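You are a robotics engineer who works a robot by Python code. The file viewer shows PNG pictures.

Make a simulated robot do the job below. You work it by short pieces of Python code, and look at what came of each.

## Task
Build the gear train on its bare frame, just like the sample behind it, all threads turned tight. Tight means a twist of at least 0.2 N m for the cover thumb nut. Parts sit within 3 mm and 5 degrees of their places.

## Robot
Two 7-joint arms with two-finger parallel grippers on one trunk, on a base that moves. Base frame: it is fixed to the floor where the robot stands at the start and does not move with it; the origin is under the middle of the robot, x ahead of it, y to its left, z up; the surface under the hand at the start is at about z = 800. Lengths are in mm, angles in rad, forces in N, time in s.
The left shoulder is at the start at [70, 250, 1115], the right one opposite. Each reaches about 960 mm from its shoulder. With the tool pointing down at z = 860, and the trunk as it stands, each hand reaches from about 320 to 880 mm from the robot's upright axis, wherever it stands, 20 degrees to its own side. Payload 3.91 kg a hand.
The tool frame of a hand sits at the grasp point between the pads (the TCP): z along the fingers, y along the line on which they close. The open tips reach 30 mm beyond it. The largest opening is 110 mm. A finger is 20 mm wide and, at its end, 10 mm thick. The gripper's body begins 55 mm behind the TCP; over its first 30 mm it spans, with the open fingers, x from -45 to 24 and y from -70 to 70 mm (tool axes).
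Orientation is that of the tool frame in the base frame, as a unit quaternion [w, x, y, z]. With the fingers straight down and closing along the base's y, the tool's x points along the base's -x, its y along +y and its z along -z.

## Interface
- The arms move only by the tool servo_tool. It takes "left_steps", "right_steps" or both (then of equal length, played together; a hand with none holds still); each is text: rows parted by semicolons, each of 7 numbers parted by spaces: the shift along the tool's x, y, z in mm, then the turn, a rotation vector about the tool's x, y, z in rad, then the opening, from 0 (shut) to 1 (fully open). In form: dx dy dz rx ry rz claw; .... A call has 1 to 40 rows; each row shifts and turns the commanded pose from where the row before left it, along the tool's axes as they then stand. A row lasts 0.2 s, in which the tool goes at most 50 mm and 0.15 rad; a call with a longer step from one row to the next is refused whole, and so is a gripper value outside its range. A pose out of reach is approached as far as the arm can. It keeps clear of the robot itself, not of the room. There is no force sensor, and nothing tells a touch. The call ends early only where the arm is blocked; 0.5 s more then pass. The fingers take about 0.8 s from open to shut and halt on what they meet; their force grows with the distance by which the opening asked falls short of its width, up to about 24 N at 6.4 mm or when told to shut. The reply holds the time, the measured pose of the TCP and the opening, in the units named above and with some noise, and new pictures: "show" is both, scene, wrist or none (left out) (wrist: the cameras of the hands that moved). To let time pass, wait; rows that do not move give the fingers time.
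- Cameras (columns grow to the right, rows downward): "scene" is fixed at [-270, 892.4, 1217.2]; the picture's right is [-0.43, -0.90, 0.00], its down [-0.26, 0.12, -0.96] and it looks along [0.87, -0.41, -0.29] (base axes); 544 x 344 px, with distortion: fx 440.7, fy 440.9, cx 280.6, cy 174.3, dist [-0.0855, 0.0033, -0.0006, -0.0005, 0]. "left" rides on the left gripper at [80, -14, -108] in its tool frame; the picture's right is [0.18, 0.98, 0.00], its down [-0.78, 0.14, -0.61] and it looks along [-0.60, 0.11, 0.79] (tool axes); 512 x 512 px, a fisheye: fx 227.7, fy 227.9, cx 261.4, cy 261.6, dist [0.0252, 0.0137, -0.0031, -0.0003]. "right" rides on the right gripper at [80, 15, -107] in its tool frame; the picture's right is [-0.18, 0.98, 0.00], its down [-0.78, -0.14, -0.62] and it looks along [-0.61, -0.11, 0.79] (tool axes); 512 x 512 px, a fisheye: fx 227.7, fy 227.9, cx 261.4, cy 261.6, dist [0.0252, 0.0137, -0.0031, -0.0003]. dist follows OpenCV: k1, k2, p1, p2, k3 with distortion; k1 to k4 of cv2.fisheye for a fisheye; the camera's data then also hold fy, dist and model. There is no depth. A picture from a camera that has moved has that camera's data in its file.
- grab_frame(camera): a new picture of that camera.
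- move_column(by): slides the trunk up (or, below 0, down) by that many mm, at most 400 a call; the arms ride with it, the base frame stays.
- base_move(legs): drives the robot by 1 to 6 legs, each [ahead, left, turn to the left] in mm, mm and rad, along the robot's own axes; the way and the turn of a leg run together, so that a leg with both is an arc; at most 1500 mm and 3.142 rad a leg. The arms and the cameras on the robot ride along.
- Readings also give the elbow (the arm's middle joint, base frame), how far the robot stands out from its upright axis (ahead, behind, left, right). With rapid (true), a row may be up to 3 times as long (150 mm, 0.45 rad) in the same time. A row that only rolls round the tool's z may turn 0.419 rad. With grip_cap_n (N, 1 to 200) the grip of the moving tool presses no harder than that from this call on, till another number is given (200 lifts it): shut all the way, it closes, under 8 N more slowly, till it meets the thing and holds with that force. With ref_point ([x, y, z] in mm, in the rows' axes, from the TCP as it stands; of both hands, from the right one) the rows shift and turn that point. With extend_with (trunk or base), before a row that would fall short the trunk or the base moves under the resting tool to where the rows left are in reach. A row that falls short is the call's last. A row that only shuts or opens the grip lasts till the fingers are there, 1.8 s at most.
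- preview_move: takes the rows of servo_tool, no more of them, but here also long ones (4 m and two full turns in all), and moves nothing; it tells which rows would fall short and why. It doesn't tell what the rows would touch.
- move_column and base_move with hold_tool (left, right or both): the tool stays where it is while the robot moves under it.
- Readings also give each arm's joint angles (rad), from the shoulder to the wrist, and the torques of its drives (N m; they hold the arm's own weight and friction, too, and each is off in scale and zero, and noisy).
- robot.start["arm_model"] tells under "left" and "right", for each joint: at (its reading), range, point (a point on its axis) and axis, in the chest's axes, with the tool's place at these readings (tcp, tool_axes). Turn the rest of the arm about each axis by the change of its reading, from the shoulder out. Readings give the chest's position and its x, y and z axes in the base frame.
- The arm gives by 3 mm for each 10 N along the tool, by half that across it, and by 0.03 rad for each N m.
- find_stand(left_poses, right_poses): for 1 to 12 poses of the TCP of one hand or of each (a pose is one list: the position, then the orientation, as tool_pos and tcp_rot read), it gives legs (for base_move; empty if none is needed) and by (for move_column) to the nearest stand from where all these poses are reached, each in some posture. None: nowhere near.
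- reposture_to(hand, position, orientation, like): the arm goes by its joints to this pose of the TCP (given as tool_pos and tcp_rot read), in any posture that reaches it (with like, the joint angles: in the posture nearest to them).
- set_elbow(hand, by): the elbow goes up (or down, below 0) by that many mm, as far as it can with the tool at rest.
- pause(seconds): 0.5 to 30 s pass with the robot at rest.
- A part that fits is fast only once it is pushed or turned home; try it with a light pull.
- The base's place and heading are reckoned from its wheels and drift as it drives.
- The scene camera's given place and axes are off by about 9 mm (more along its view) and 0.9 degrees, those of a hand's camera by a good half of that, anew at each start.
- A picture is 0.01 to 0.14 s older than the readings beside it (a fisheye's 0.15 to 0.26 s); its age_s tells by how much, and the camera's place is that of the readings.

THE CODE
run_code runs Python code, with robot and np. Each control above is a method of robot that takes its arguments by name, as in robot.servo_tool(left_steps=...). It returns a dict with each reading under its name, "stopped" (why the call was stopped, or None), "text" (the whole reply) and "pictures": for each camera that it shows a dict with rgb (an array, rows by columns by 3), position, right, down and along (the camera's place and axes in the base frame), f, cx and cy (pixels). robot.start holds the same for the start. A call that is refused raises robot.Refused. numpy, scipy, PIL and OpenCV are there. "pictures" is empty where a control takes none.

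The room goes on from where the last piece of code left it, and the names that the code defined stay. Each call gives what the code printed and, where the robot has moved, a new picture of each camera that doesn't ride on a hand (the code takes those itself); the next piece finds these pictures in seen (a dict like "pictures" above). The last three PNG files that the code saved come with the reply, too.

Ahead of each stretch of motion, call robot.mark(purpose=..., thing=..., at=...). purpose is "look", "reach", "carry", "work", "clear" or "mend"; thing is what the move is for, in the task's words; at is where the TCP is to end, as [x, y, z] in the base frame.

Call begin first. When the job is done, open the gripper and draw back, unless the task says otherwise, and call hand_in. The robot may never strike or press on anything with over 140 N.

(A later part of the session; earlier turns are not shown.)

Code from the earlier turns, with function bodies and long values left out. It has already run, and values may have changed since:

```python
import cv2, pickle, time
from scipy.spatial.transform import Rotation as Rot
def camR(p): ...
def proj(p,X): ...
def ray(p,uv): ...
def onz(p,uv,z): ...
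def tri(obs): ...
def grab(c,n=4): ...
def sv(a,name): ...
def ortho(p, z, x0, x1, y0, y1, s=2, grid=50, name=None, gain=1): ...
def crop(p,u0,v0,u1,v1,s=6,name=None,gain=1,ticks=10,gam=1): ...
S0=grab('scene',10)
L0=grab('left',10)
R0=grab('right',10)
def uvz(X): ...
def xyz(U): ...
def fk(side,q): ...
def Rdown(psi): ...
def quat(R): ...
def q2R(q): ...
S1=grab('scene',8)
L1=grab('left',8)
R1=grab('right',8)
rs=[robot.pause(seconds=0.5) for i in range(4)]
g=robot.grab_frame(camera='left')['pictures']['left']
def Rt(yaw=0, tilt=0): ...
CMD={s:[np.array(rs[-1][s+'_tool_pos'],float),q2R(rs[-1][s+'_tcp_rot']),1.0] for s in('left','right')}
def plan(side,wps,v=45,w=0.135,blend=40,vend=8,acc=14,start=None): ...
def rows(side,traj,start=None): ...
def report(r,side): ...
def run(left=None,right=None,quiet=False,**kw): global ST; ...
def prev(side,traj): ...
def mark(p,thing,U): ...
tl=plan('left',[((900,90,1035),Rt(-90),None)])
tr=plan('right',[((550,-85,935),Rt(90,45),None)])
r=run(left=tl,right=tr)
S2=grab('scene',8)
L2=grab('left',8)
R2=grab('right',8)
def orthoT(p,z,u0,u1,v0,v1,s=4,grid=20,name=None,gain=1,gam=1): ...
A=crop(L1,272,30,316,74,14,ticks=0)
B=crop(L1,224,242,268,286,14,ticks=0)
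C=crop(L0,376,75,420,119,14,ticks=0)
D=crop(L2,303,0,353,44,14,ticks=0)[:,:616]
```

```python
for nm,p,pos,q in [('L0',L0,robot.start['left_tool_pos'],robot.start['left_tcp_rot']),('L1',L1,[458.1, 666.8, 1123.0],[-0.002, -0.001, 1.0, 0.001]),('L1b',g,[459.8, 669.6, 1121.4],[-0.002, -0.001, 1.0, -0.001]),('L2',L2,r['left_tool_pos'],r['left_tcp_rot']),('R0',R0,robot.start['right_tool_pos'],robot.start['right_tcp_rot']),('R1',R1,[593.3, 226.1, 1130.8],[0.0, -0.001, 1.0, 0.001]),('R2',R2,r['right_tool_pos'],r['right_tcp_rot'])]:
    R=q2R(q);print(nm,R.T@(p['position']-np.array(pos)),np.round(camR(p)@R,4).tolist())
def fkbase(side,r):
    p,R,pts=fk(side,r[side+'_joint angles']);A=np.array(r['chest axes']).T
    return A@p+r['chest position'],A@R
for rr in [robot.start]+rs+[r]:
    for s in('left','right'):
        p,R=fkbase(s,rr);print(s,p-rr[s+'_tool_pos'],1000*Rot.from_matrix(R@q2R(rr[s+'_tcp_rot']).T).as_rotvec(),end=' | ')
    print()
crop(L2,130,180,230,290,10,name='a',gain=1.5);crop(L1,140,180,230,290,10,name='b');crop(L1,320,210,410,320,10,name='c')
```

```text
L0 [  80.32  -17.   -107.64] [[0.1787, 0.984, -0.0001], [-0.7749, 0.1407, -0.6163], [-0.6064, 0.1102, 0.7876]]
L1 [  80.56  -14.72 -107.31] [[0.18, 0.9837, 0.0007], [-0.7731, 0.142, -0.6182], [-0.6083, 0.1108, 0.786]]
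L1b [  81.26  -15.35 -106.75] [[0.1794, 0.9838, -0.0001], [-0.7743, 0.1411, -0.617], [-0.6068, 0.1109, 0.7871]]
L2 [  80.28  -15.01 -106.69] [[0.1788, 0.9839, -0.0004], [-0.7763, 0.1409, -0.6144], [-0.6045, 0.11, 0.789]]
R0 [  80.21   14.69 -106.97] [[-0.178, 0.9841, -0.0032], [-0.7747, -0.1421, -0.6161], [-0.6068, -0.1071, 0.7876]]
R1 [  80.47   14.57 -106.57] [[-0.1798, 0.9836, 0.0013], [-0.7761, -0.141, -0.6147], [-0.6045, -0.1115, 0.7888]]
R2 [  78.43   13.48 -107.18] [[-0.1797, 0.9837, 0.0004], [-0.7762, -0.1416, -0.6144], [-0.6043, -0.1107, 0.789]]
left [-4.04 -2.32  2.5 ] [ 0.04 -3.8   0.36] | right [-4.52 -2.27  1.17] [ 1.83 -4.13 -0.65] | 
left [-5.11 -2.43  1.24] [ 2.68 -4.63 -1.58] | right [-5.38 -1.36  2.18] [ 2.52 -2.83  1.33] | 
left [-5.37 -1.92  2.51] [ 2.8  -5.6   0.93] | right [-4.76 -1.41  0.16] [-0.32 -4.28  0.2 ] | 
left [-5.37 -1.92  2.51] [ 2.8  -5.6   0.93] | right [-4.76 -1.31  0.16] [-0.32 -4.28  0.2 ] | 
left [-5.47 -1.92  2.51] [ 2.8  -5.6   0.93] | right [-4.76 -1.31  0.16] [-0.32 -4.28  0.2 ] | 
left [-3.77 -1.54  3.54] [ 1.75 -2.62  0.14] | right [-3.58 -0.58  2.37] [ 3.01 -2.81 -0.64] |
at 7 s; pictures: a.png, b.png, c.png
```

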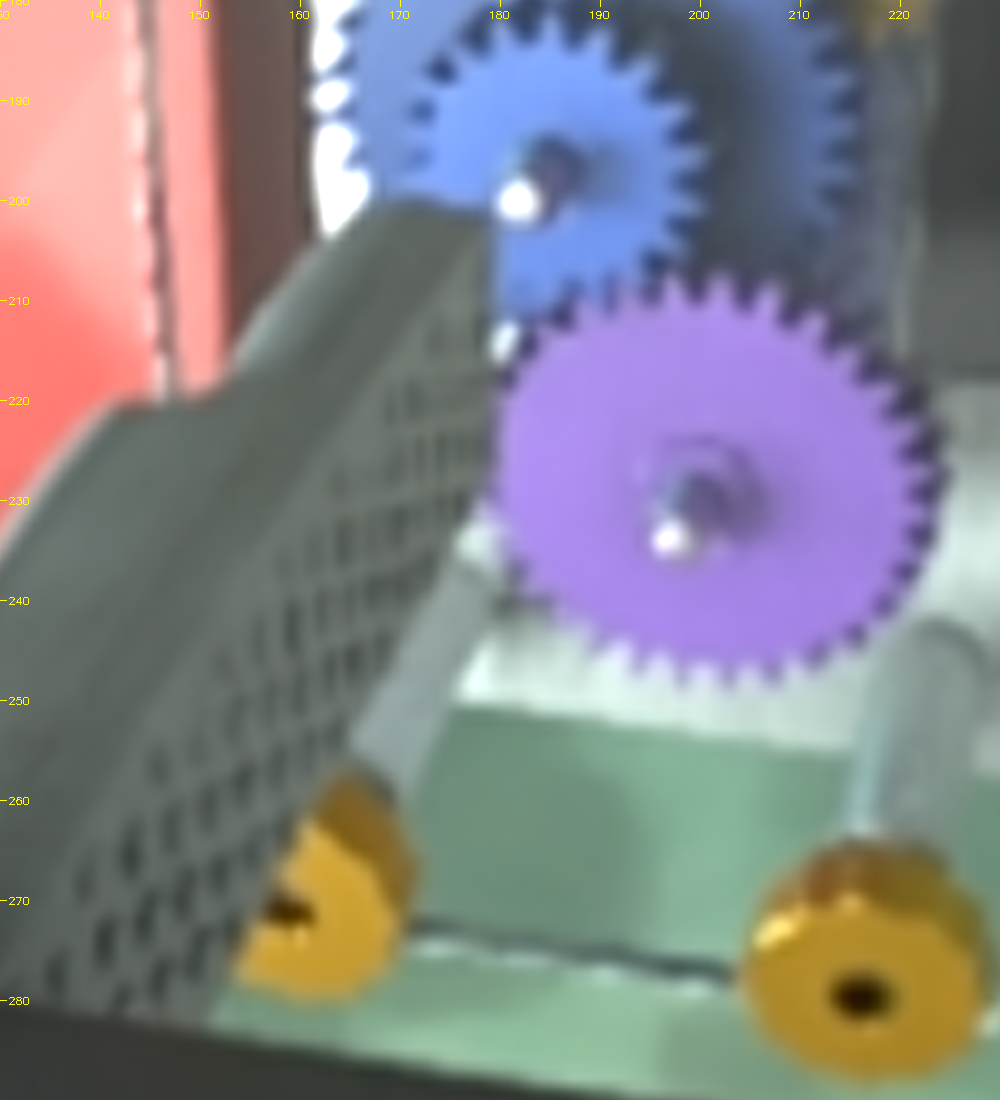

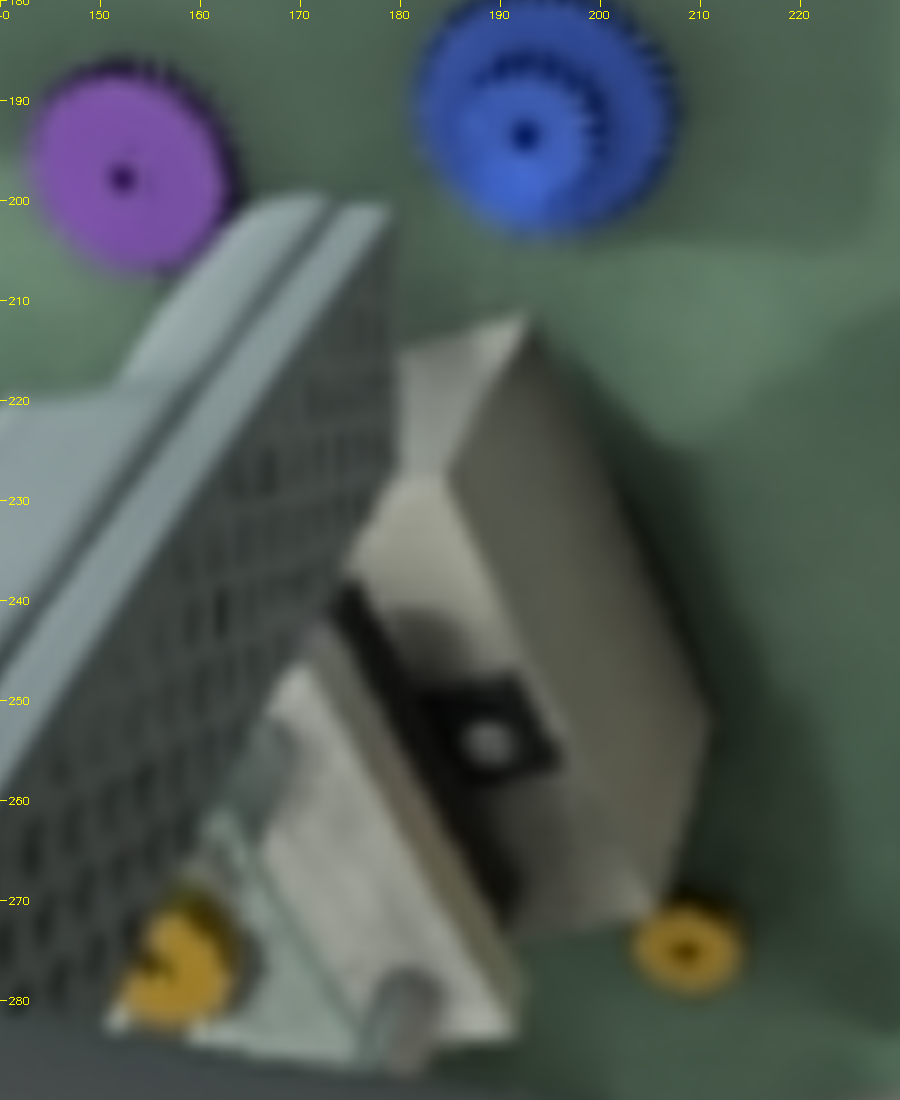

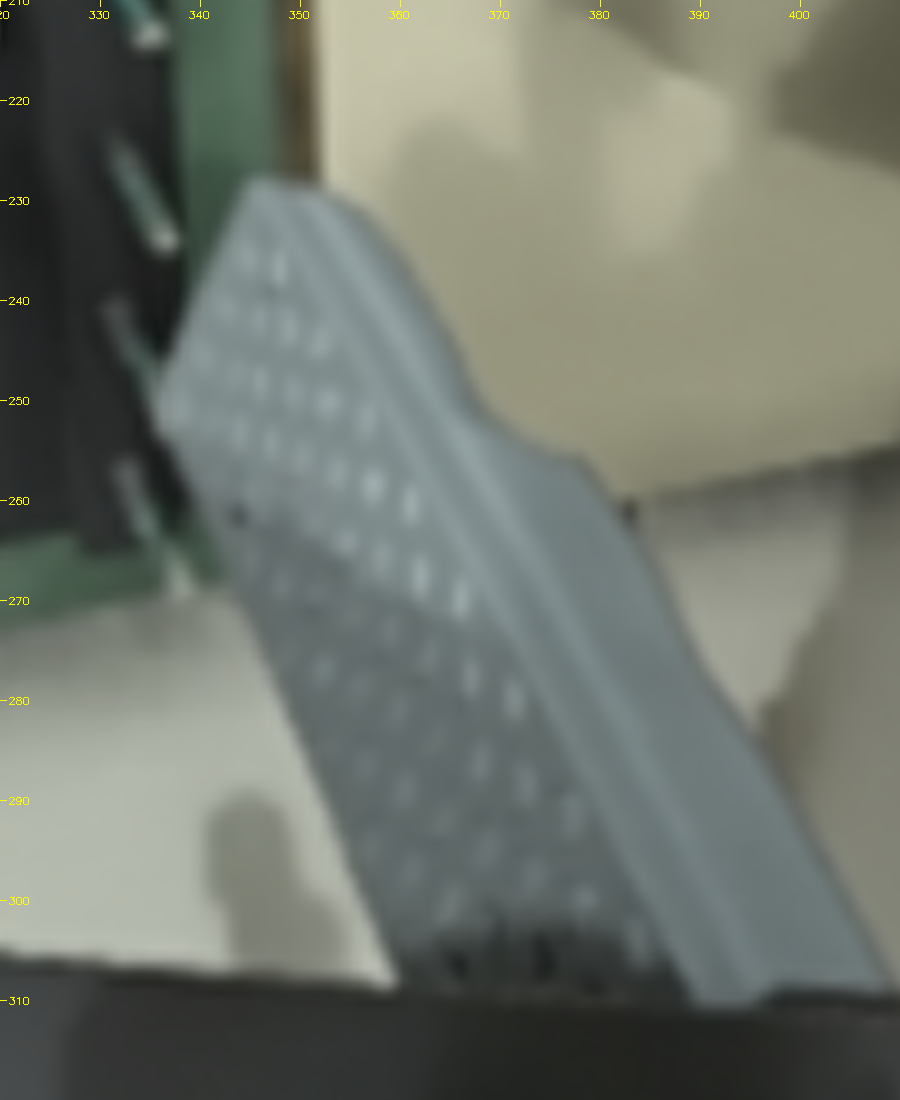

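```python
from scipy.optimize import least_squares
from scipy import ndimage as ndi
MN={'left':(np.array([80.3,-14.6,-106.9]),np.array([[0.1789,0.9839,0],[-0.7755,0.1410,-0.6154],[-0.6055,0.1101,0.7882]])),
    'right':(np.array([80.3,14.6,-106.9]),np.array([[-0.1789,0.9839,0],[-0.7755,-0.1410,-0.6154],[-0.6055,-0.1101,0.7882]]))}
for s in MN: MN[s]=(MN[s][0],Rot.from_matrix(MN[s][1]).as_matrix())
def toolpose(p):
    m,M=MN[p['cam']];R=Rot.from_matrix(camR(p).T@M).as_matrix()
    return p['position']-R@m,R
def blob(p,uv,rad=2.5,sign=-1,ch=None,search=2):
    g=p['rgb'].mean(2) if ch is None else p['rgb']@np.array(ch,float)
    g=g*sign;u,v=uv
    if search:
        s=rad/1.6;d=ndi.gaussian_filter(g,s)-ndi.gaussian_filter(g,1.8*s)
        u0,v0=int(round(u)),int(round(v));w=d[max(v0-search,0):v0+search+1,u0-search:u0+search+1]
        j,i=np.unravel_index(w.argmax(),w.shape);u,v=u0-search+i,max(v0-search,0)+j
    for it in range(8):
        o=np.arange(-1.6*rad,1.6*rad+.01,0.25);X,Y=np.meshgrid(o,o);rr=np.hypot(X,Y)
        w=ndi.map_coordinates(g,[Y+v,X+u],order=1,mode='nearest')
        bg=np.median(w[(rr>1.1*rad)&(rr<1.6*rad)]);w=w-bg;mx=w[rr<rad].max()
        w=np.clip(w-0.25*mx,0,0.55*mx)*(rr<1.2*rad)
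        if w.sum()<=0: break
        u+=(w*X).sum()/w.sum();v+=(w*Y).sum()/w.sum()
    return np.array([u,v])
V={'L0':L0,'L1':L1,'L2':L2,'R0':R0,'R1':R1,'R2':R2,'S':S0}
raw={'L0':dict(h1=(218,136.5),h2=(195,134),h3=(179.5,150),h4=(159.5,149),h5=(147.5,163),nut1=(109.5,182.5),nut2=(337.5,220.5),blk=(213,80),pur=(248.5,215.5),blu=(295,214.5),yel2=(402,96),),
'L1':dict(h1=(109,124),h2=(92.5,125),h3=(83,141),h4=(69.5,141.5),h5=(63,155),nut2=(241.5,197),nut3=(209,275),blk=(107.5,74),pur=(152.3,197.5),blu=(192.5,193.5),red=(250,231),yel1=(245.5,267),yel2=(294.3,50),or1=(302,180.5),or2=(295.5,223.5),wh1=(297.5,204),wh2=(315.5,212),gr1=(305,255),gr2=(306.5,269)),
'L2':dict(h3=(48,139),h4=(44.5,159),h5=(54,177.5),nut3=(317.7,71.3),nut4=(301.3,169.5),nut1=(77.5,229),sFL=(253.8,26),sNL=(162,21.5),sFR=(216,279.5)),
'R0':dict(h5=(392,96.5),h4=(403,82),h3=(420,84),h2=(431,69),h1=(446,73),nut1=(332.5,127),pur=(458,148),blu=(486.5,141.5),sNR=(445.5,252),sFR=(446.7,273.5)),
'R1':dict(h5=(274.3,93.7),h4=(287,75.5),h3=(309.8,73.5),h2=(323,55),h1=(346,55),nut1=(219,136.3),pur=(382.5,139.3),blu=(424,129.3),nut2=(456,129.7),red=(462.5,161),blk=(317.5,9),sNL=(459.5,198.5),sFL=(461.7,228.5),sNR=(342.5,261.7),sFR=(354.7,285.7)),
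'R2':dict(h5=(301.5,140.3),h4=(325,142.3),h3=(331.3,159),h2=(351.7,160),h1=(355.3,174.3),nut1=(212.3,96)),
'S':dict(h1=(359.2,228.8),h2=(374.5,225.8),h3=(376,218.8),h4=(389.3,215.8),h5=(390,209.8),nut2=(222.5,239.2),nut3=(216.8,203),yel2=(253,312),blu=(263.2,228.3),red=(200.8,226.8),or1=(179.5,255.5),or2=(164.4,238),gr1=(141.3,224.7),gr2=(130.8,220),wh1=(171,249.5),sFL=(238.5,147.8))}
OBS={}
for k,d in raw.items():
    for n,uv in d.items():
        rad=4 if (k=='L2' and n[0]=='s') else (1.6 if k=='S' else 2.2)
        OBS[k,n]=blob(V[k],uv,rad,search=1)
def patches(items,name,h=7,s=7,cols=14):
    ims=[]
    for lab,p,uv in items:
        im=crop(p,uv[0]-h,uv[1]-h,uv[0]+h+.01,uv[1]+h+.01,s,ticks=0)[:2*h*s,:2*h*s].copy()
        cv2.drawMarker(im,(h*s,h*s),(0,255,0),0,7,1);cv2.putText(im,lab,(1,10),0,0.35,(255,0,255),1);ims.append(im)
    while len(ims)%cols: ims.append(np.zeros_like(ims[0]))
    sv(np.vstack([np.hstack(ims[i:i+cols]) for i in range(0,len(ims),cols)]),name)
patches([(k+' '+n,V[k],uv) for (k,n),uv in OBS.items()],'a')
t,R=toolpose(L1)
print(proj(L1,t+np.array([[10,-55,30],[-10,-55,30],[10,55,30],[-10,55,30]])@R.T))
```

```text
[[184.05 209.18]
 [184.13 234.05]
 [338.67 234.05]
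 [329.44 255.87]]
at 7 s; pictures: a.png
```

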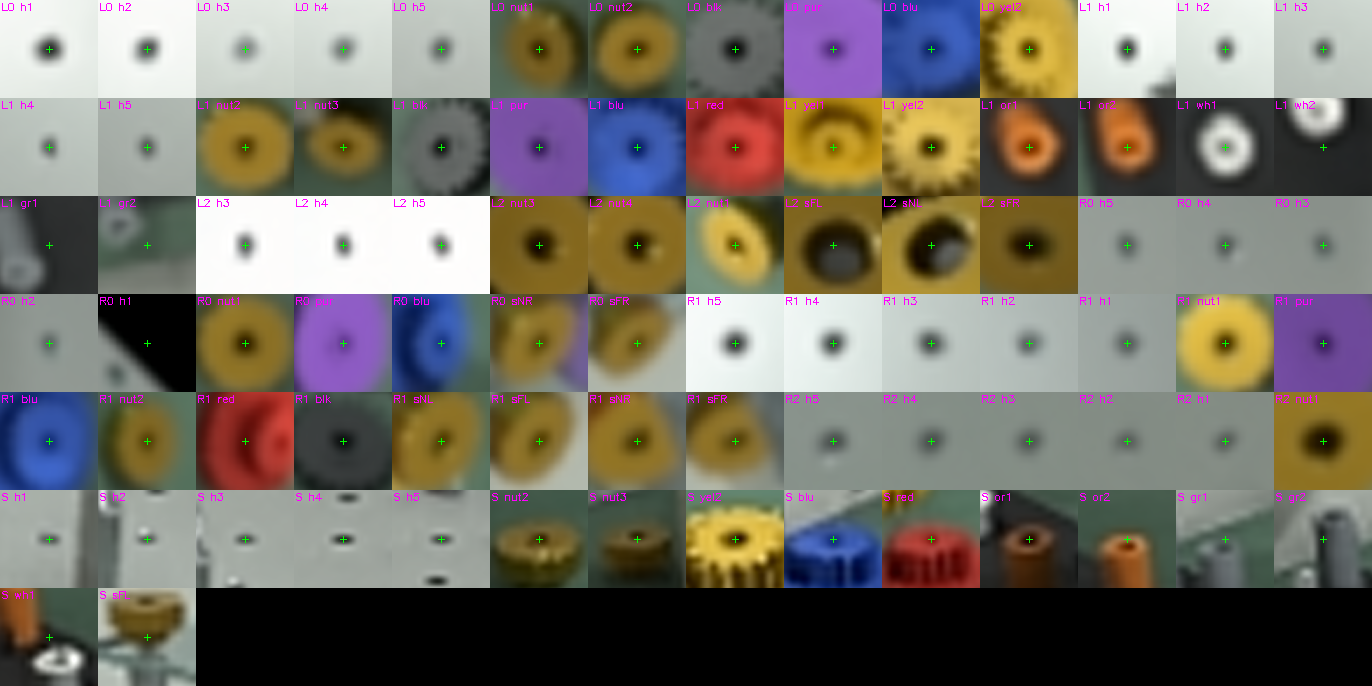

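```python
for k in [('L1','wh2'),('L1','gr1'),('L1','gr2'),('R0','h1'),('R1','red'),('S','gr1'),('S','gr2'),('S','wh1'),('S','sFL'),('S','or2')]: OBS.pop(k)
OBS['S','sFL']=np.array([238.7,147.8]);OBS['S','or2']=np.array([164.4,238.])
FING=[((10,-55,30),(179.2,200.5)),((10,55,30),(345,227.3)),((-10,55,30),(335.5,251.5))]
CAL={'left':np.zeros(6),'right':np.zeros(6),'scene':np.zeros(6)};PT={};DP={}
def corr(p,c=None,dp=None):
    """picture with calibrated pose. c: mount correction (tool axes); dp: per-view pose correction (base axes, about the TCP)"""
    cam=p['cam'];c=CAL[cam] if c is None else c
    q=dict(p)
    if cam=='scene':
        q['position']=p['position']+c[:3];C=camR(p)@Rot.from_rotvec(c[3:]/1000).as_matrix().T
    else:
        if 'tp' not in p: p['tp']=toolpose(p)
        t,R=p['tp'];m,M=MN[cam]
        if dp is not None: t=t+dp[:3];R=Rot.from_rotvec(dp[3:]/1000).as_matrix()@R
        q['position']=t+R@(m+c[:3]);C=M@Rot.from_rotvec(c[3:]/1000).as_matrix().T@R.T
        q['T']=t;q['R']=R
    q['right'],q['down'],q['along']=C
    return q
def toolcam(side='left',c=None):
    c=CAL[side] if c is None else c;m,M=MN[side];q={k:L0[k] for k in('f','fy','cx','cy','dist','model')}
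    q['position']=m+c[:3];q['right'],q['down'],q['along']=M@Rot.from_rotvec(c[3:]/1000).as_matrix().T
    return q
WT={};SIGV={}
def BA(usef=0,sp=0.4,sr=1.0,verbose=True,extra=None):
    views=[k for k in V if k!='S' and any(o[0]==k for o in OBS)]
    names=sorted({n for k,n in OBS if sum(1 for o in OBS if o[1]==n)>=2})
    byv={k:[n for n in names if (k,n) in OBS] for k in views+['S']}
    for n in names:
        if n not in PT: PT[n]=tri([(corr(V[k]),OBS[k,m]) for k,m in OBS if m==n])[0]
    x0=np.r_[CAL['left'],CAL['right'],CAL['scene'],DP.get('odo',np.zeros(3)),np.concatenate([DP.get(k,np.zeros(6)) for k in views]),np.concatenate([PT[n] for n in names])]
    nv=len(views)
    def unpack(x):
        return {'left':x[:6],'right':x[6:12],'scene':x[12:18]},x[18:21],{k:x[21+6*i:27+6*i] for i,k in enumerate(views)},{n:x[21+6*nv+3*i:24+6*nv+3*i] for i,n in enumerate(names)}
    def res(x,det=False):
        C,odo,D,P=unpack(x);out=[];dd={}
        for k,ns in byv.items():
            if not ns: continue
            p=V[k];d=D.get(k)
            if k in('L0','R0'):
                t=p['tp'][0] if 'tp' in p else toolpose(p)[0]
                d=d+np.r_[odo[0]-odo[2]/1000*t[1],odo[1]+odo[2]/1000*t[0],0,0,0,odo[2]]
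            q=corr(p,C[p['cam']],d)
            e=proj(q,np.array([P[n] for n in ns]))-np.array([OBS[k,n] for n in ns])
            if det: dd[k]={n:np.round(a,1).tolist() for n,a in zip(ns,e)}
            out.append((e/np.array([WT.get((k,n),0.25) for n in ns])[:,None]).ravel())
        for k in views: out.append(D[k]/np.r_[[sp]*3,[sr]*3]/SIGV.get(k,1))
        out+= [C['left']/[6,6,6,10,10,10],C['right']/[6,6,6,10,10,10],C['scene']/[10,10,10,16,16,16],odo/[4,4,6]]
        ef=proj(toolcam('left',C['left']),np.array([f[0] for f in FING],float))-np.array([f[1] for f in FING])
        if det: dd['fing']=np.round(ef,1).tolist()
        out.append(usef*ef.ravel())
        if extra: out.append(extra(P))
        return dd if det else np.concatenate(out)
    s=least_squares(res,x0,loss='soft_l1',f_scale=2,x_scale='jac')
    C,odo,D,P=unpack(s.x);CAL.update(C);PT.update(P);DP.update(D);DP['odo']=odo
    sd=np.sqrt(np.diag(np.linalg.pinv(s.jac.T@s.jac)))
    print('cost',round(s.cost,1),'n',len(s.fun)-len(s.x));print('left',C['left'],'+-',sd[:6]);print('right',C['right'],'scene',C['scene'],'odo',odo)
    dd=res(s.x,True)
    if verbose:
        for k in dd: print(k,D.get(k,''),dd[k] if verbose>1 or k=='fing' else {n:e for n,e in dd[k].items() if np.hypot(*e)>0.55})
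        for i,n in enumerate(names): print(n,uvz(P[n]),sd[21+6*nv+3*i:24+6*nv+3*i])
SIGV['L1']=SIGV['R1']=2
BA()
```

```text
cost 16.2 n 99
left [-11.44   2.95  -2.83  -9.03  -3.8    1.44] +- [2.16 1.87 3.01 2.99 2.71 4.95]
right [ 0.08  1.69 -3.49 -4.91  5.07 -1.16] scene [12.35  1.4   4.42  8.54  0.53  3.27] odo [ 0.15 -0.62 -1.03]
L0 [-0.09  0.1   0.07  0.16 -0.18  0.13] {}
L1 [-0.08  0.02 -0.35 -0.5   0.9  -0.84] {}
L2 [-0.02 -0.18  0.03 -0.03 -0.05  0.06] {}
R0 [ 0.09 -0.11 -0.05 -0.01  0.   -0.3 ] {}
R1 [-0.41  1.29 -0.01  0.33  0.5   1.34] {}
R2 [ 0.13 -0.08  0.03  0.05 -0.04 -0.04] {}
S  {}
fing  [[0.4, -9.7], [-7.2, -11.2], [-6.7, -12.1]]
blk [461.81 194.93 815.62] [1.12 1.19 2.6 ]
blu [742.65 272.69 827.52] [1.61 1.64 2.48]
h1 [557.51 179.16 845.75] [0.97 1.02 2.44]
h2 [541.01 144.84 845.48] [0.86 0.94 2.45]
h3 [557.54 108.99 845.59] [0.76 0.86 2.47]
h4 [541.89  76.06 845.71] [0.71 0.82 2.48]
h5 [556.91  42.86 845.68] [0.68 0.8  2.49]
nut1 [561.96 -76.18 819.48] [0.91 0.99 2.54]
nut2 [778.48 360.06 821.86] [2.03 2.02 2.56]
nut3 [950.02 222.98 820.9 ] [2.21 2.36 2.65]
or1 [768.41 478.   833.77] [2.51 2.41 2.7 ]
or2 [856.48 450.34 833.81] [2.65 2.58 2.78]
pur [726.46 181.67 816.54] [1.29 1.38 2.49]
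red [853.04 356.28 827.88] [2.37 2.27 2.75]
sFL [870.84 214.66 977.92] [1.82 2.02 2.65]
sFR [868.82  -4.2  977.05] [1.65 1.78 2.62]
sNL [808.72 215.12 977.26] [1.62 1.79 2.66]
sNR [805.66  -3.73 977.5 ] [1.79 1.64 2.77]
yel2 [542.92 512.35 826.99] [2.5  2.22 2.62]
at 7 s; pictures: none, as the robot has not moved
```

```python
BA(usef=1/0.7)
def drawf(p,w,name,side='left'):
    s=4;u0,v0=90,170;im=crop(p,u0,v0,430,330,s,ticks=20);tc=toolcam(side)
    for y in(-w/2,w/2):
        for a,b in [((10,y,30),(10,y,-55)),((-10,y,30),(-10,y,-55)),((10,y,30),(-10,y,30)),((10,y,30),(10,y+np.sign(y)*10,30))]:
            uv=proj(tc,np.linspace(a,b,25))
            for q in uv: cv2.circle(im,(int((q[0]-u0)*s),int((q[1]-v0)*s)),1,(255,0,0),-1)
    for a,b in [((24,-70,-55),(24,70,-55))]:
        for q in proj(tc,np.linspace(a,b,60)): cv2.circle(im,(int((q[0]-u0)*s),int((q[1]-v0)*s)),1,(255,0,0),-1)
    sv(im,name)
drawf(L1,110,'a')
```

```text
cost 23.9 n 99
left [-9.09 -0.25  7.77 -7.54 -4.46 -2.28] +- [0.54 0.57 0.69 2.74 2.65 2.26]
right [ 1.67  2.72  6.61 -3.77  5.56 -4.77] scene [15.68 -5.66 -5.78  7.92  1.37  7.33] odo [ 1.3   2.39 -1.07]
L0 [-0.1   0.15 -0.01  0.36 -0.11  0.11] {}
L1 [ 0.12  0.81 -0.54  0.83  0.87 -0.54] {}
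L2 [-0.17 -0.31  0.29 -0.35  0.34  0.06] {}
R0 [ 0.11 -0.13 -0.13 -0.18 -0.03 -0.37] {}
R1 [-0.16  2.35 -0.43  0.5   0.19  1.12] {}
R2 [ 0.15 -0.25  0.11  0.02  0.01  0.16] {}
S  {}
fing  [[0.2, -0.1], [0.2, 0.2], [-0.5, -0.5]]
blk [461.54 195.   808.89] [0.72 0.88 1.59]
blu [739.52 273.04 820.43] [0.74 0.84 1.23]
h1 [556.41 179.7  838.62] [0.58 0.73 1.26]
h2 [540.19 145.65 838.41] [0.58 0.72 1.3 ]
h3 [556.7  110.22 838.56] [0.56 0.67 1.34]
h4 [541.3   77.54 838.73] [0.59 0.67 1.39]
h5 [556.3   44.72 838.74] [0.59 0.65 1.43]
nut1 [561.69 -73.14 813.06] [0.69 0.71 1.64]
nut2 [774.71 359.74 814.72] [0.91 0.97 1.27]
nut3 [945.2  224.56 813.75] [0.96 0.98 1.47]
or1 [764.23 476.6  826.49] [1.16 1.16 1.47]
or2 [851.71 449.52 826.43] [1.39 1.16 1.55]
pur [723.79 182.78 809.67] [0.65 0.8  1.36]
red [848.71 356.22 820.54] [1.37 1.03 1.53]
sFL [867.13 216.18 969.26] [0.67 0.59 1.03]
sFR [865.95  -0.66 968.41] [0.58 0.74 0.99]
sNL [805.56 216.49 968.52] [0.68 0.54 0.99]
sNR [802.92  -0.54 969.33] [1.24 1.02 1.57]
yel2 [540.67 509.67 819.94] [1.11 1.29 1.37]
at 7 s; pictures: a.png
```

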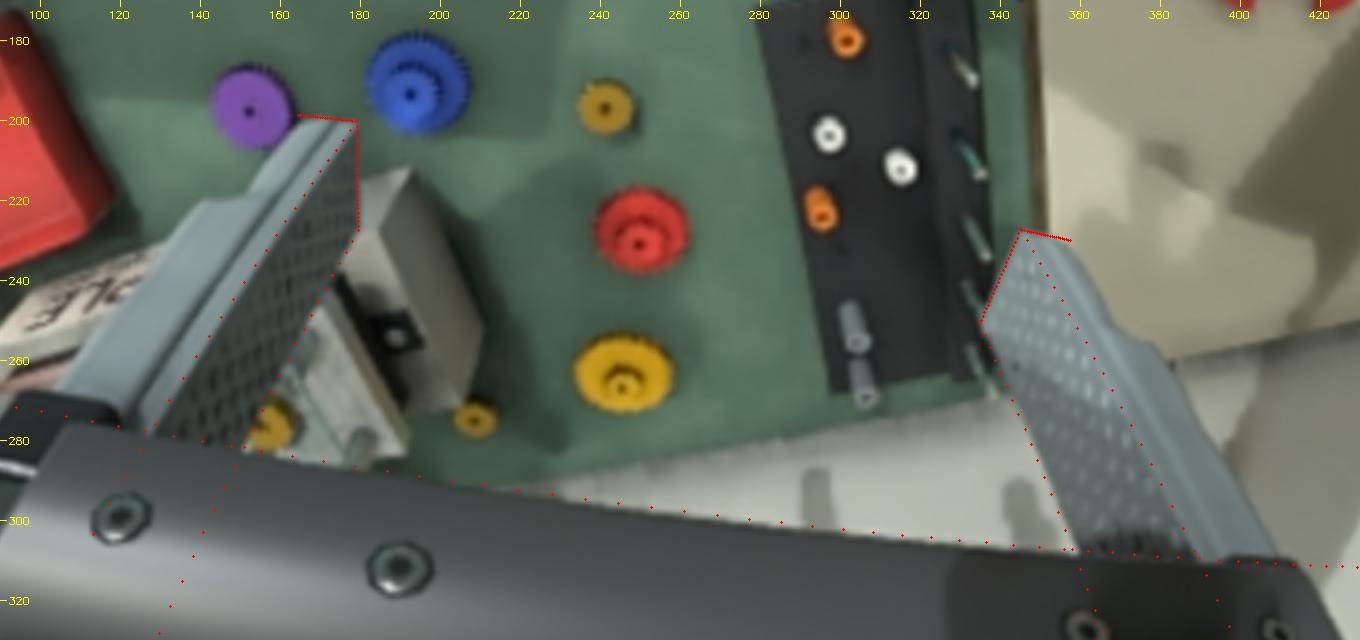

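```python
def C_(k): return corr(V[k],dp=DP.get(k))
cL2=C_('L2');cL1=C_('L1');cS2=corr(S2);cR2=C_('R2')
print('table back edge',uvz(onz(cL2,[(378,25),(350,130),(322,215),(290,298)],800)))
print('nut4',uvz(onz(cL2,OBS['L2','nut4'],814)))
print('plate edge',uvz(onz(cL2,[(276,30),(258,125),(235,250)],908.6)),'box',uvz(onz(cL2,[(284,30),(266,125),(241,252)],870)))
crop(L2,280,0,512,320,4,name='a',gain=1.4,ticks=20)
crop(S2,60,10,340,260,5,name='b',ticks=20)
crop(R2,0,240,200,360,6,name='c',ticks=20)
```

```text
table back edge [[1013.97  326.2   800.  ]
 [1014.99  159.44  800.  ]
 [1014.84   14.34  800.  ]
 [1013.18 -190.57  800.  ]]
nut4 [956.27  85.5  814.  ]
plate edge [[882.58 235.23 908.6 ]
 [883.62 142.92 908.6 ]
 [880.96  -4.07 908.6 ]] box [[890.68 249.76 870.  ]
 [892.63 141.47 870.  ]
 [889.91 -34.18 870.  ]]
at 7 s; pictures: a.png, b.png, c.png
```

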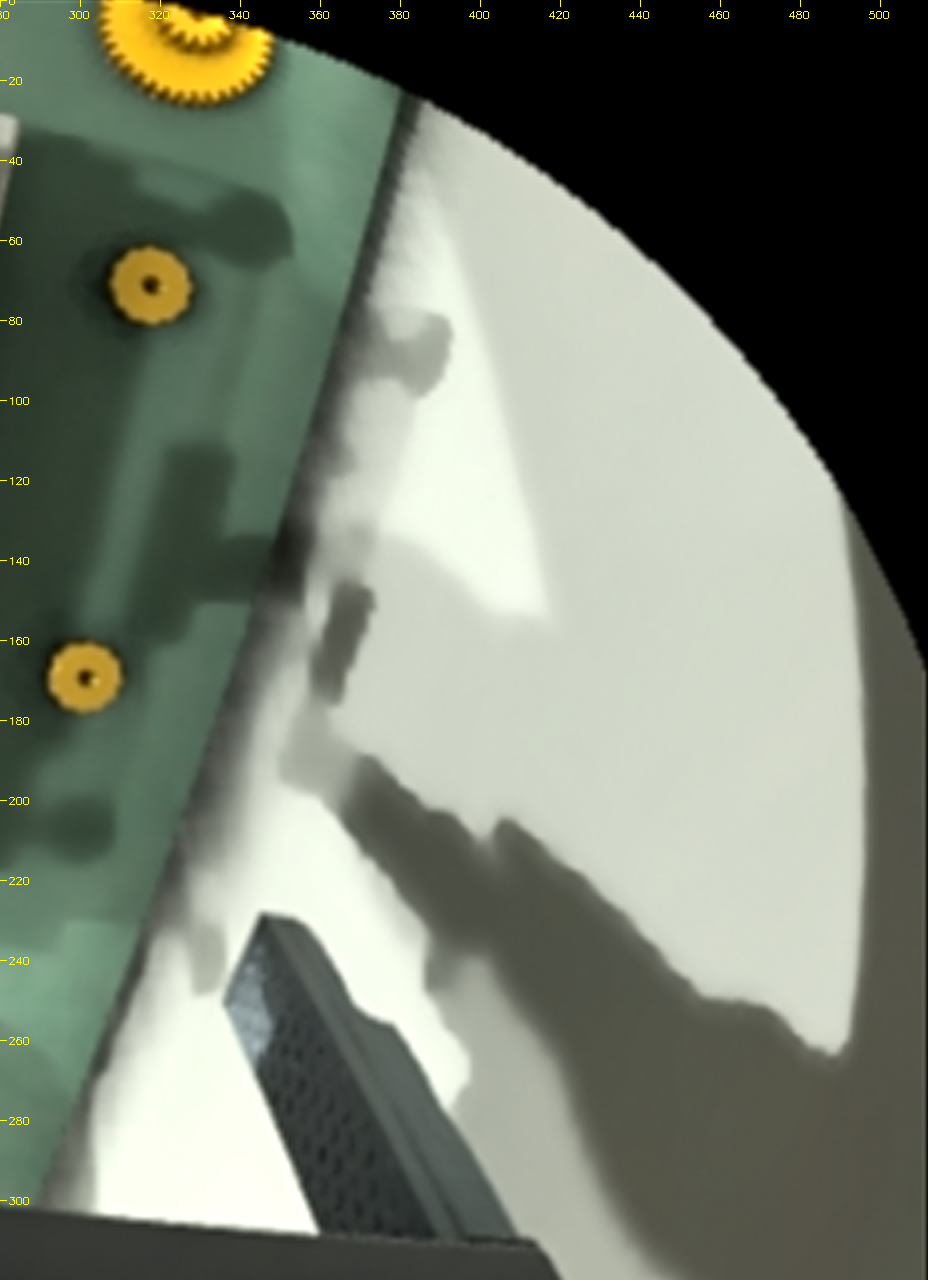

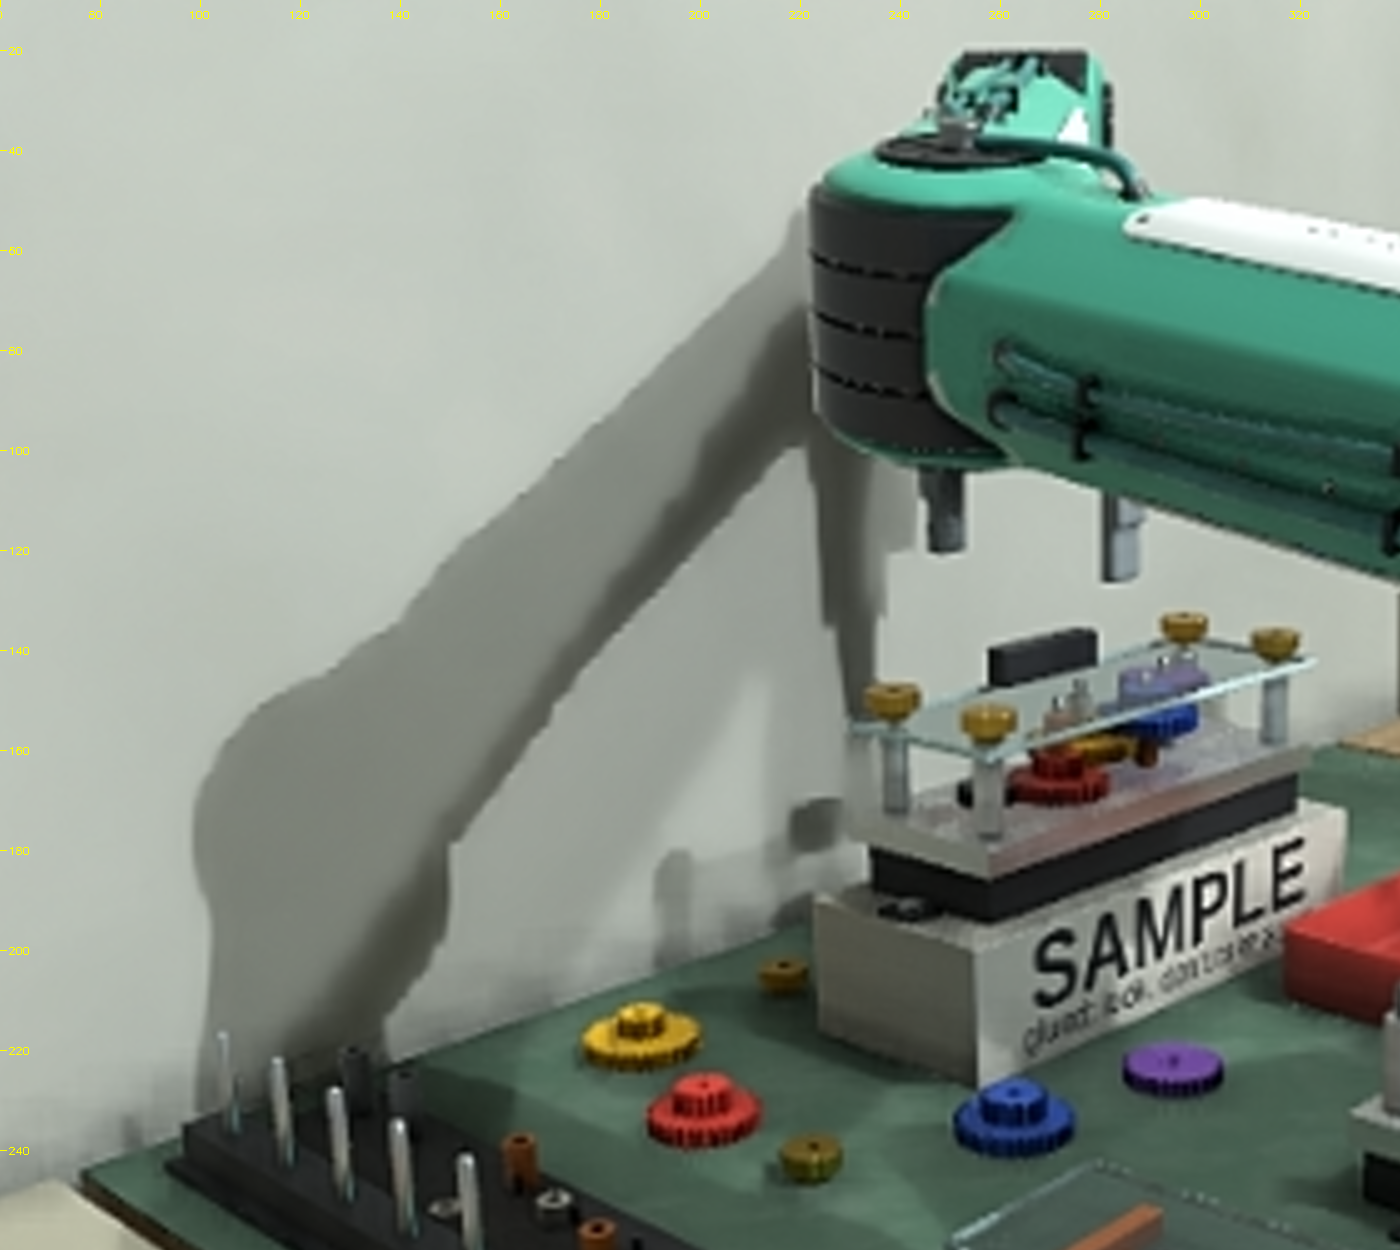

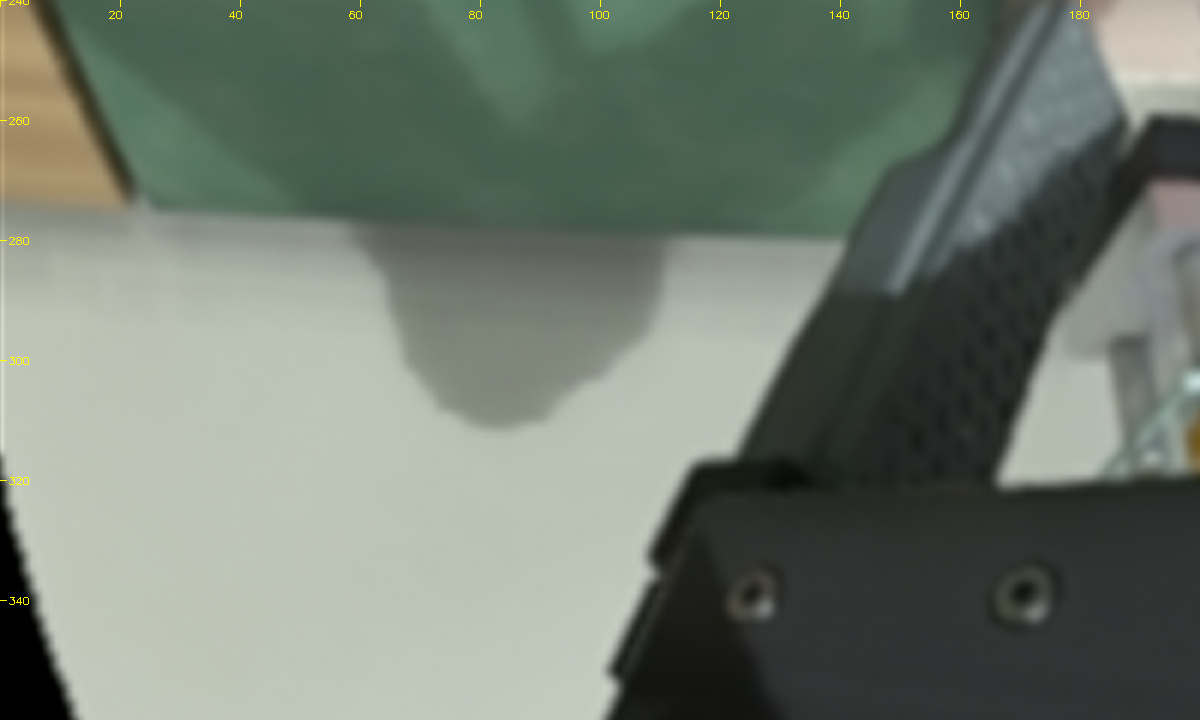

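```python
for a,b in [((218,172),(373.5,147)),((218.5,180.5),(363,144.5)),((195,179.5),(392,86)),((211.5,144.5),(417.5,156))]:
    X,e=tri([(cS2,a),(cL2,b)]);print(uvz(X),e)
cS0=corr(S0)
s=9;u0,v0=400,0
im=crop(S0,u0,v0,520,85,s,ticks=10)
cR0=C_('R0');t,R=cR0['T'],cR0['R']
def box(x0,x1,y0,y1,z0,z1):
    P=np.array([[x,y,z] for x in(x0,x1) for y in(y0,y1) for z in(z0,z1)],float)
    return [(P[i],P[j]) for i in range(8) for j in range(i) if (P[i]!=P[j]).sum()==1]
for a,b in box(-45,24,-70,70,-85,-55):
    q=(proj(cS0,t+np.array([a,b])@R.T)-[u0,v0])*s;cv2.line(im,tuple(q[0].astype(int)),tuple(q[1].astype(int)),(255,0,0),1)
q=(proj(cS0,cR0['position'])-[u0,v0])*s;cv2.circle(im,tuple(q.astype(int)),3,(255,0,0),-1)
sv(im,'a');print(np.linalg.norm(t-cS0['position']))
crop(S1,190,0,300,90,10,name='b');crop(S1,345,0,455,90,10,name='c')
```

```text
[1024.77  148.47  864.63] [array([-0.44, -0.13]), array([-0.9 ,  0.41])]
[1023.67  146.93  839.39] [array([0.18, 0.06]), array([ 0.4 , -0.05])]
[1024.25  229.01  863.12] [array([-0.41, -0.21]), array([-0.91,  0.37])]
[1031.6   160.11  943.24] [array([-0.29, -0.14]), array([-0.82,  0.3 ])]
1198.9526822452326
at 7 s; pictures: a.png, b.png, c.png
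```

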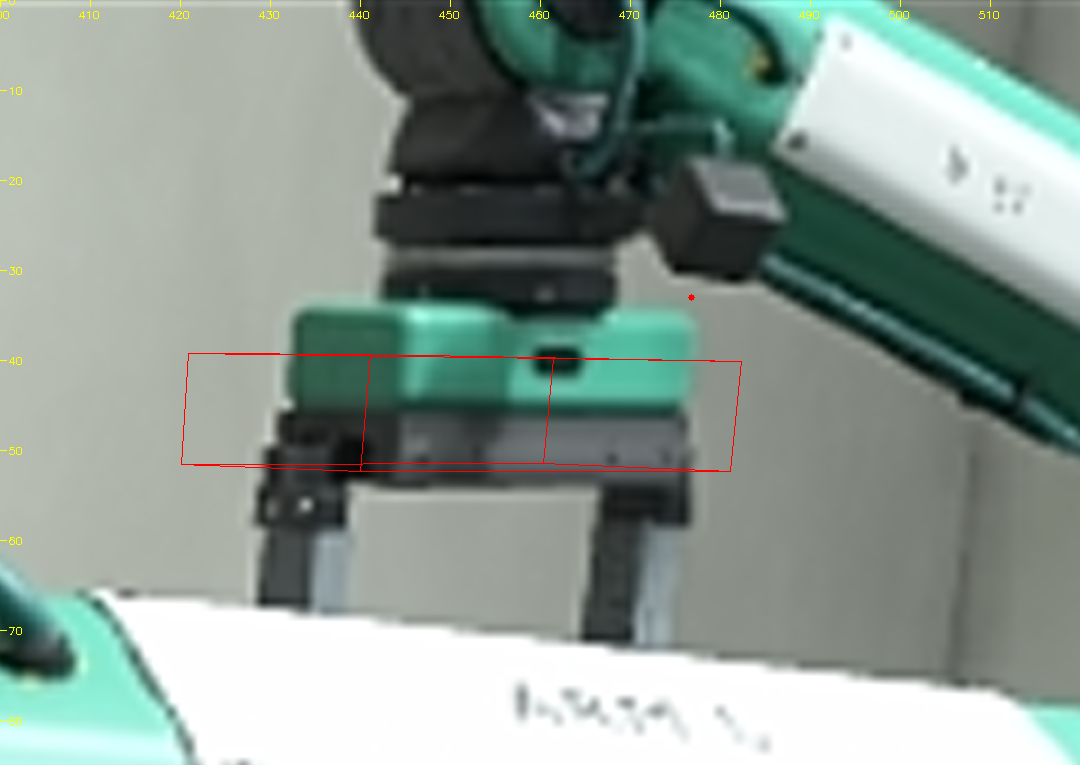

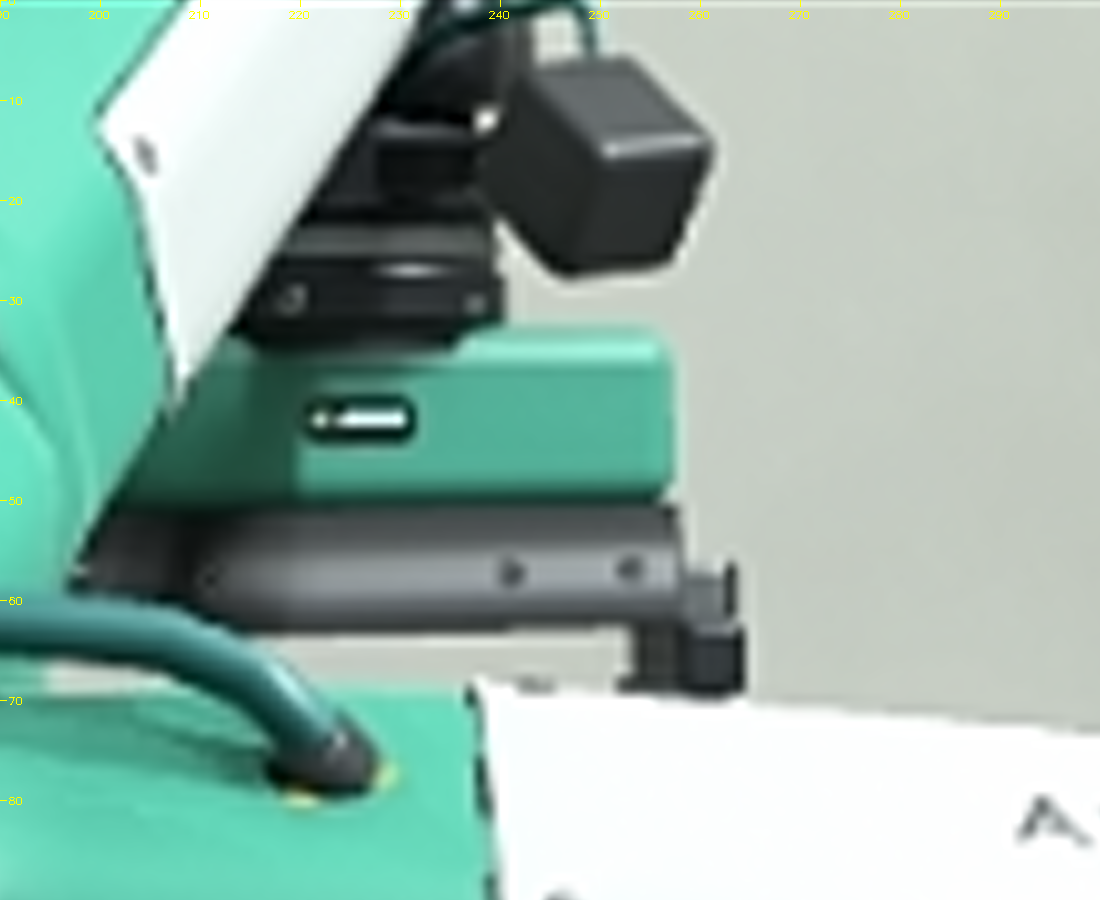

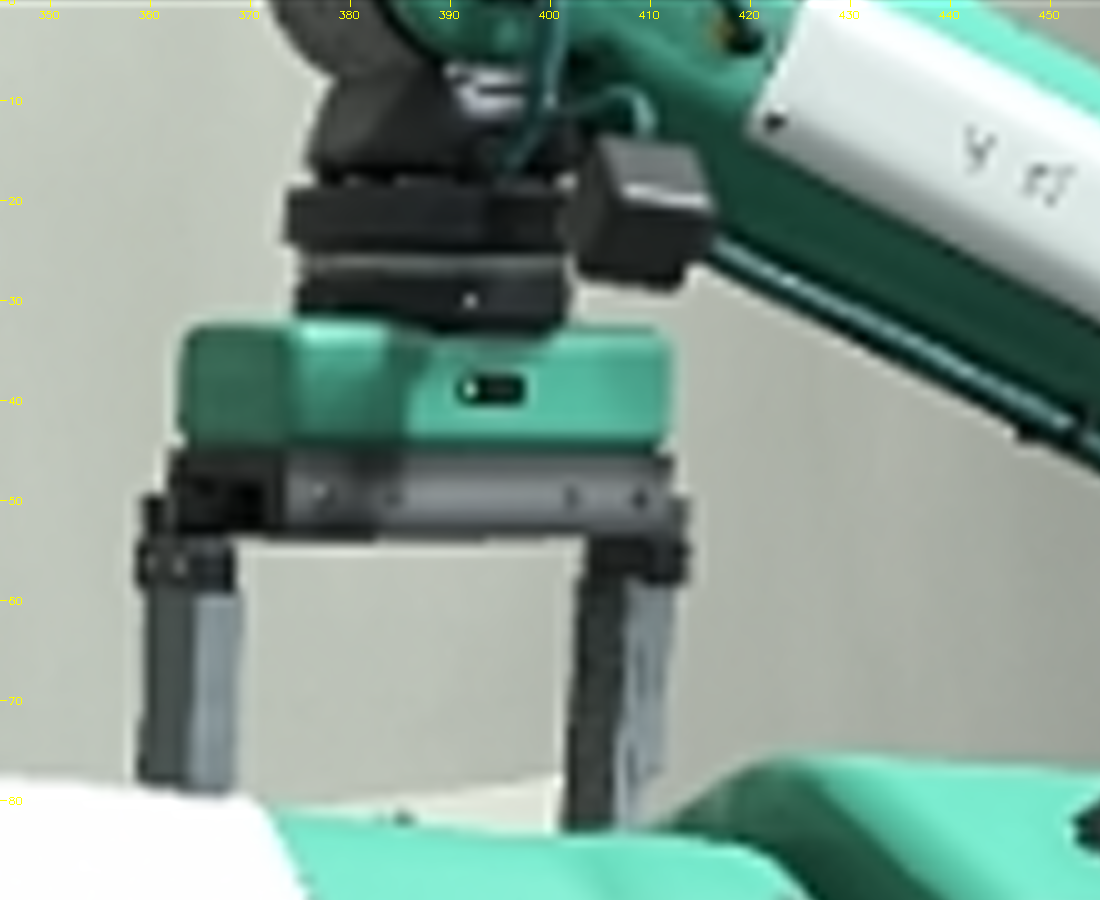

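```python
for i,(a,b) in enumerate([((333.5,190),(153,241.3)),((335,213),(139.5,234.3)),((336.5,234),(127,228.3)),((338,268.5),(104.3,216.5))]):
    X,e=tri([(cL1,a),(cS0,b)]);print(uvz(X),e)
print('yel1',uvz(onz(cL1,OBS['L1','yel1'],820.5)))
tl=plan('left',[((880,330,1010),Rt(-35),70),((850,420,965),Rt(-10),60)])
tr=plan('right',[((645,-120,920),Rt(40,35),None)])
prev('left',tl);prev('right',tr)
```

```text
[776.26 522.41 869.02] [array([-0.09, -0.02]), array([-0.07, -0.02])]
[820.74 521.72 868.92] [array([0.09, 0.13]), array([0.14, 0.07])]
[865.74 521.6  868.14] [array([-0.09, -0.03]), array([-0.07, -0.03])]
[953.1  521.62 868.77] [array([0.11, 0.17]), array([0.18, 0.13])]
yel1 [938.08 320.96 820.5 ]
12 rows: every row is in reach
5 rows: right hand would fall short: row 1, 2, 3, 4, 5 (row 1: joint 7 at its end (1 is at the shoulder); short by 13.0 mm and 0.035 rad; another posture of the arm reaches the last pose; with extend_with the robot looks for a place from which the rows are in reach)
at 7 s; pictures: scene
```

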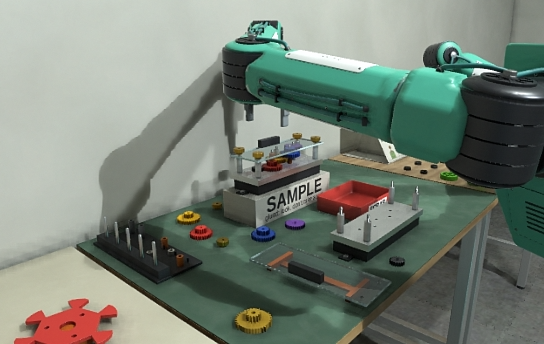

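```python
R=CMD['right'][1];print(np.degrees((Rot.from_matrix(Rt().T@R)).as_euler('ZYX')))
for U,y,t in [((645,-120,920),30,30),((645,-120,920),20,30),((645,-120,920),10,30),((630,-140,930),20,20),((620,-140,940),0,20)]:
    print(U,y,t,end=' ');prev('right',plan('right',[(U,Rt(y,t),None)]))
```

```text
[-37.94 -26.84 -13.47]
(645, -120, 920) 30 30 5 rows: every row is in reach
(645, -120, 920) 20 30 5 rows: every row is in reach
(645, -120, 920) 10 30 6 rows: every row is in reach
(630, -140, 930) 20 20 5 rows: every row is in reach
(620, -140, 940) 0 20 7 rows: every row is in reach
at 7 s; pictures: scene
```

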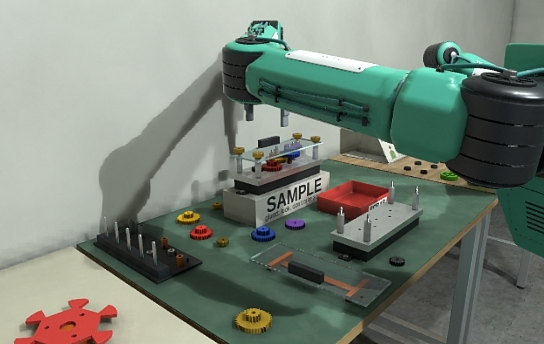

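```python
tl=plan('left',[((840,300,1020),Rt(-40),60),((776,522,950),Rt(0),30),((776,522,920),None,None)])
tr=plan('right',[((600,-130,935),Rt(28,30),None)])
a=robot.preview_move(left_steps='; '.join(rows('left',tl)))['text'];b=robot.preview_move(right_steps='; '.join(rows('right',tr)))['text'];print(a,b)
def snap(k,side='left',n=6):
    V[k]=grab(side,n);p=corr(V[k]);V[k]['cmd']=[np.copy(x) for x in CMD[side]]
    print(k,'TCP from camera',uvz(p['T']),'minus cmd',uvz(p['T']-CMD[side][0]),'rot',1000*uvz(Rot.from_matrix(p['R']@CMD[side][1].T).as_rotvec()))
    return p
if 'short' not in a+b:
    mark('reach','first axle in the rack',(776,522,920))
    r=run(left=tl,right=tr)
    p=snap('L3');q=snap('R3','right')
    crop(p,0,0,512,360,2.6,name='a',ticks=50);crop(q,0,0,512,360,2.6,name='b',ticks=50)
```

```text
every row is in reach every row is in reach
left t 11.4 uvz [775.   522.12 923.1 ] err [-1.    0.12  3.1 ] rot err(mrad) [ 0.42  1.96 -2.2 ] grip 30.0 stopped None
   q [1.532, 1.532, -1.529, 1.742, 1.569, -1.573, 0.632] tau [11.31, 0.46, 10.48, -0.32, -0.11, -0.24, 0.07] elbow [ 462.24  725.65 1111.5 ]
right t 11.4 uvz [ 602.23 -127.3   937.1 ] err [2.23 2.7  2.1 ] rot err(mrad) [-0.02  3.95  4.09] grip 109.9 stopped None
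   q [1.236, 0.649, -1.189, 1.95, -1.915, 1.325, -2.838] tau [20.07, 2.84, 9.22, 2.05, -0.13, -0.26, -0.09] elbow [ 247.72 -417.63 1013.3 ]
L3 TCP from camera [772.97 519.48 922.09] minus cmd [-3.03 -2.52  2.09] rot [-1.36  1.07 -3.75]
R3 TCP from camera [ 600.73 -128.41  935.86] minus cmd [0.73 1.59 0.86] rot [0.7  1.26 5.54]
at 11 s; pictures: scene, a.png, b.png
```

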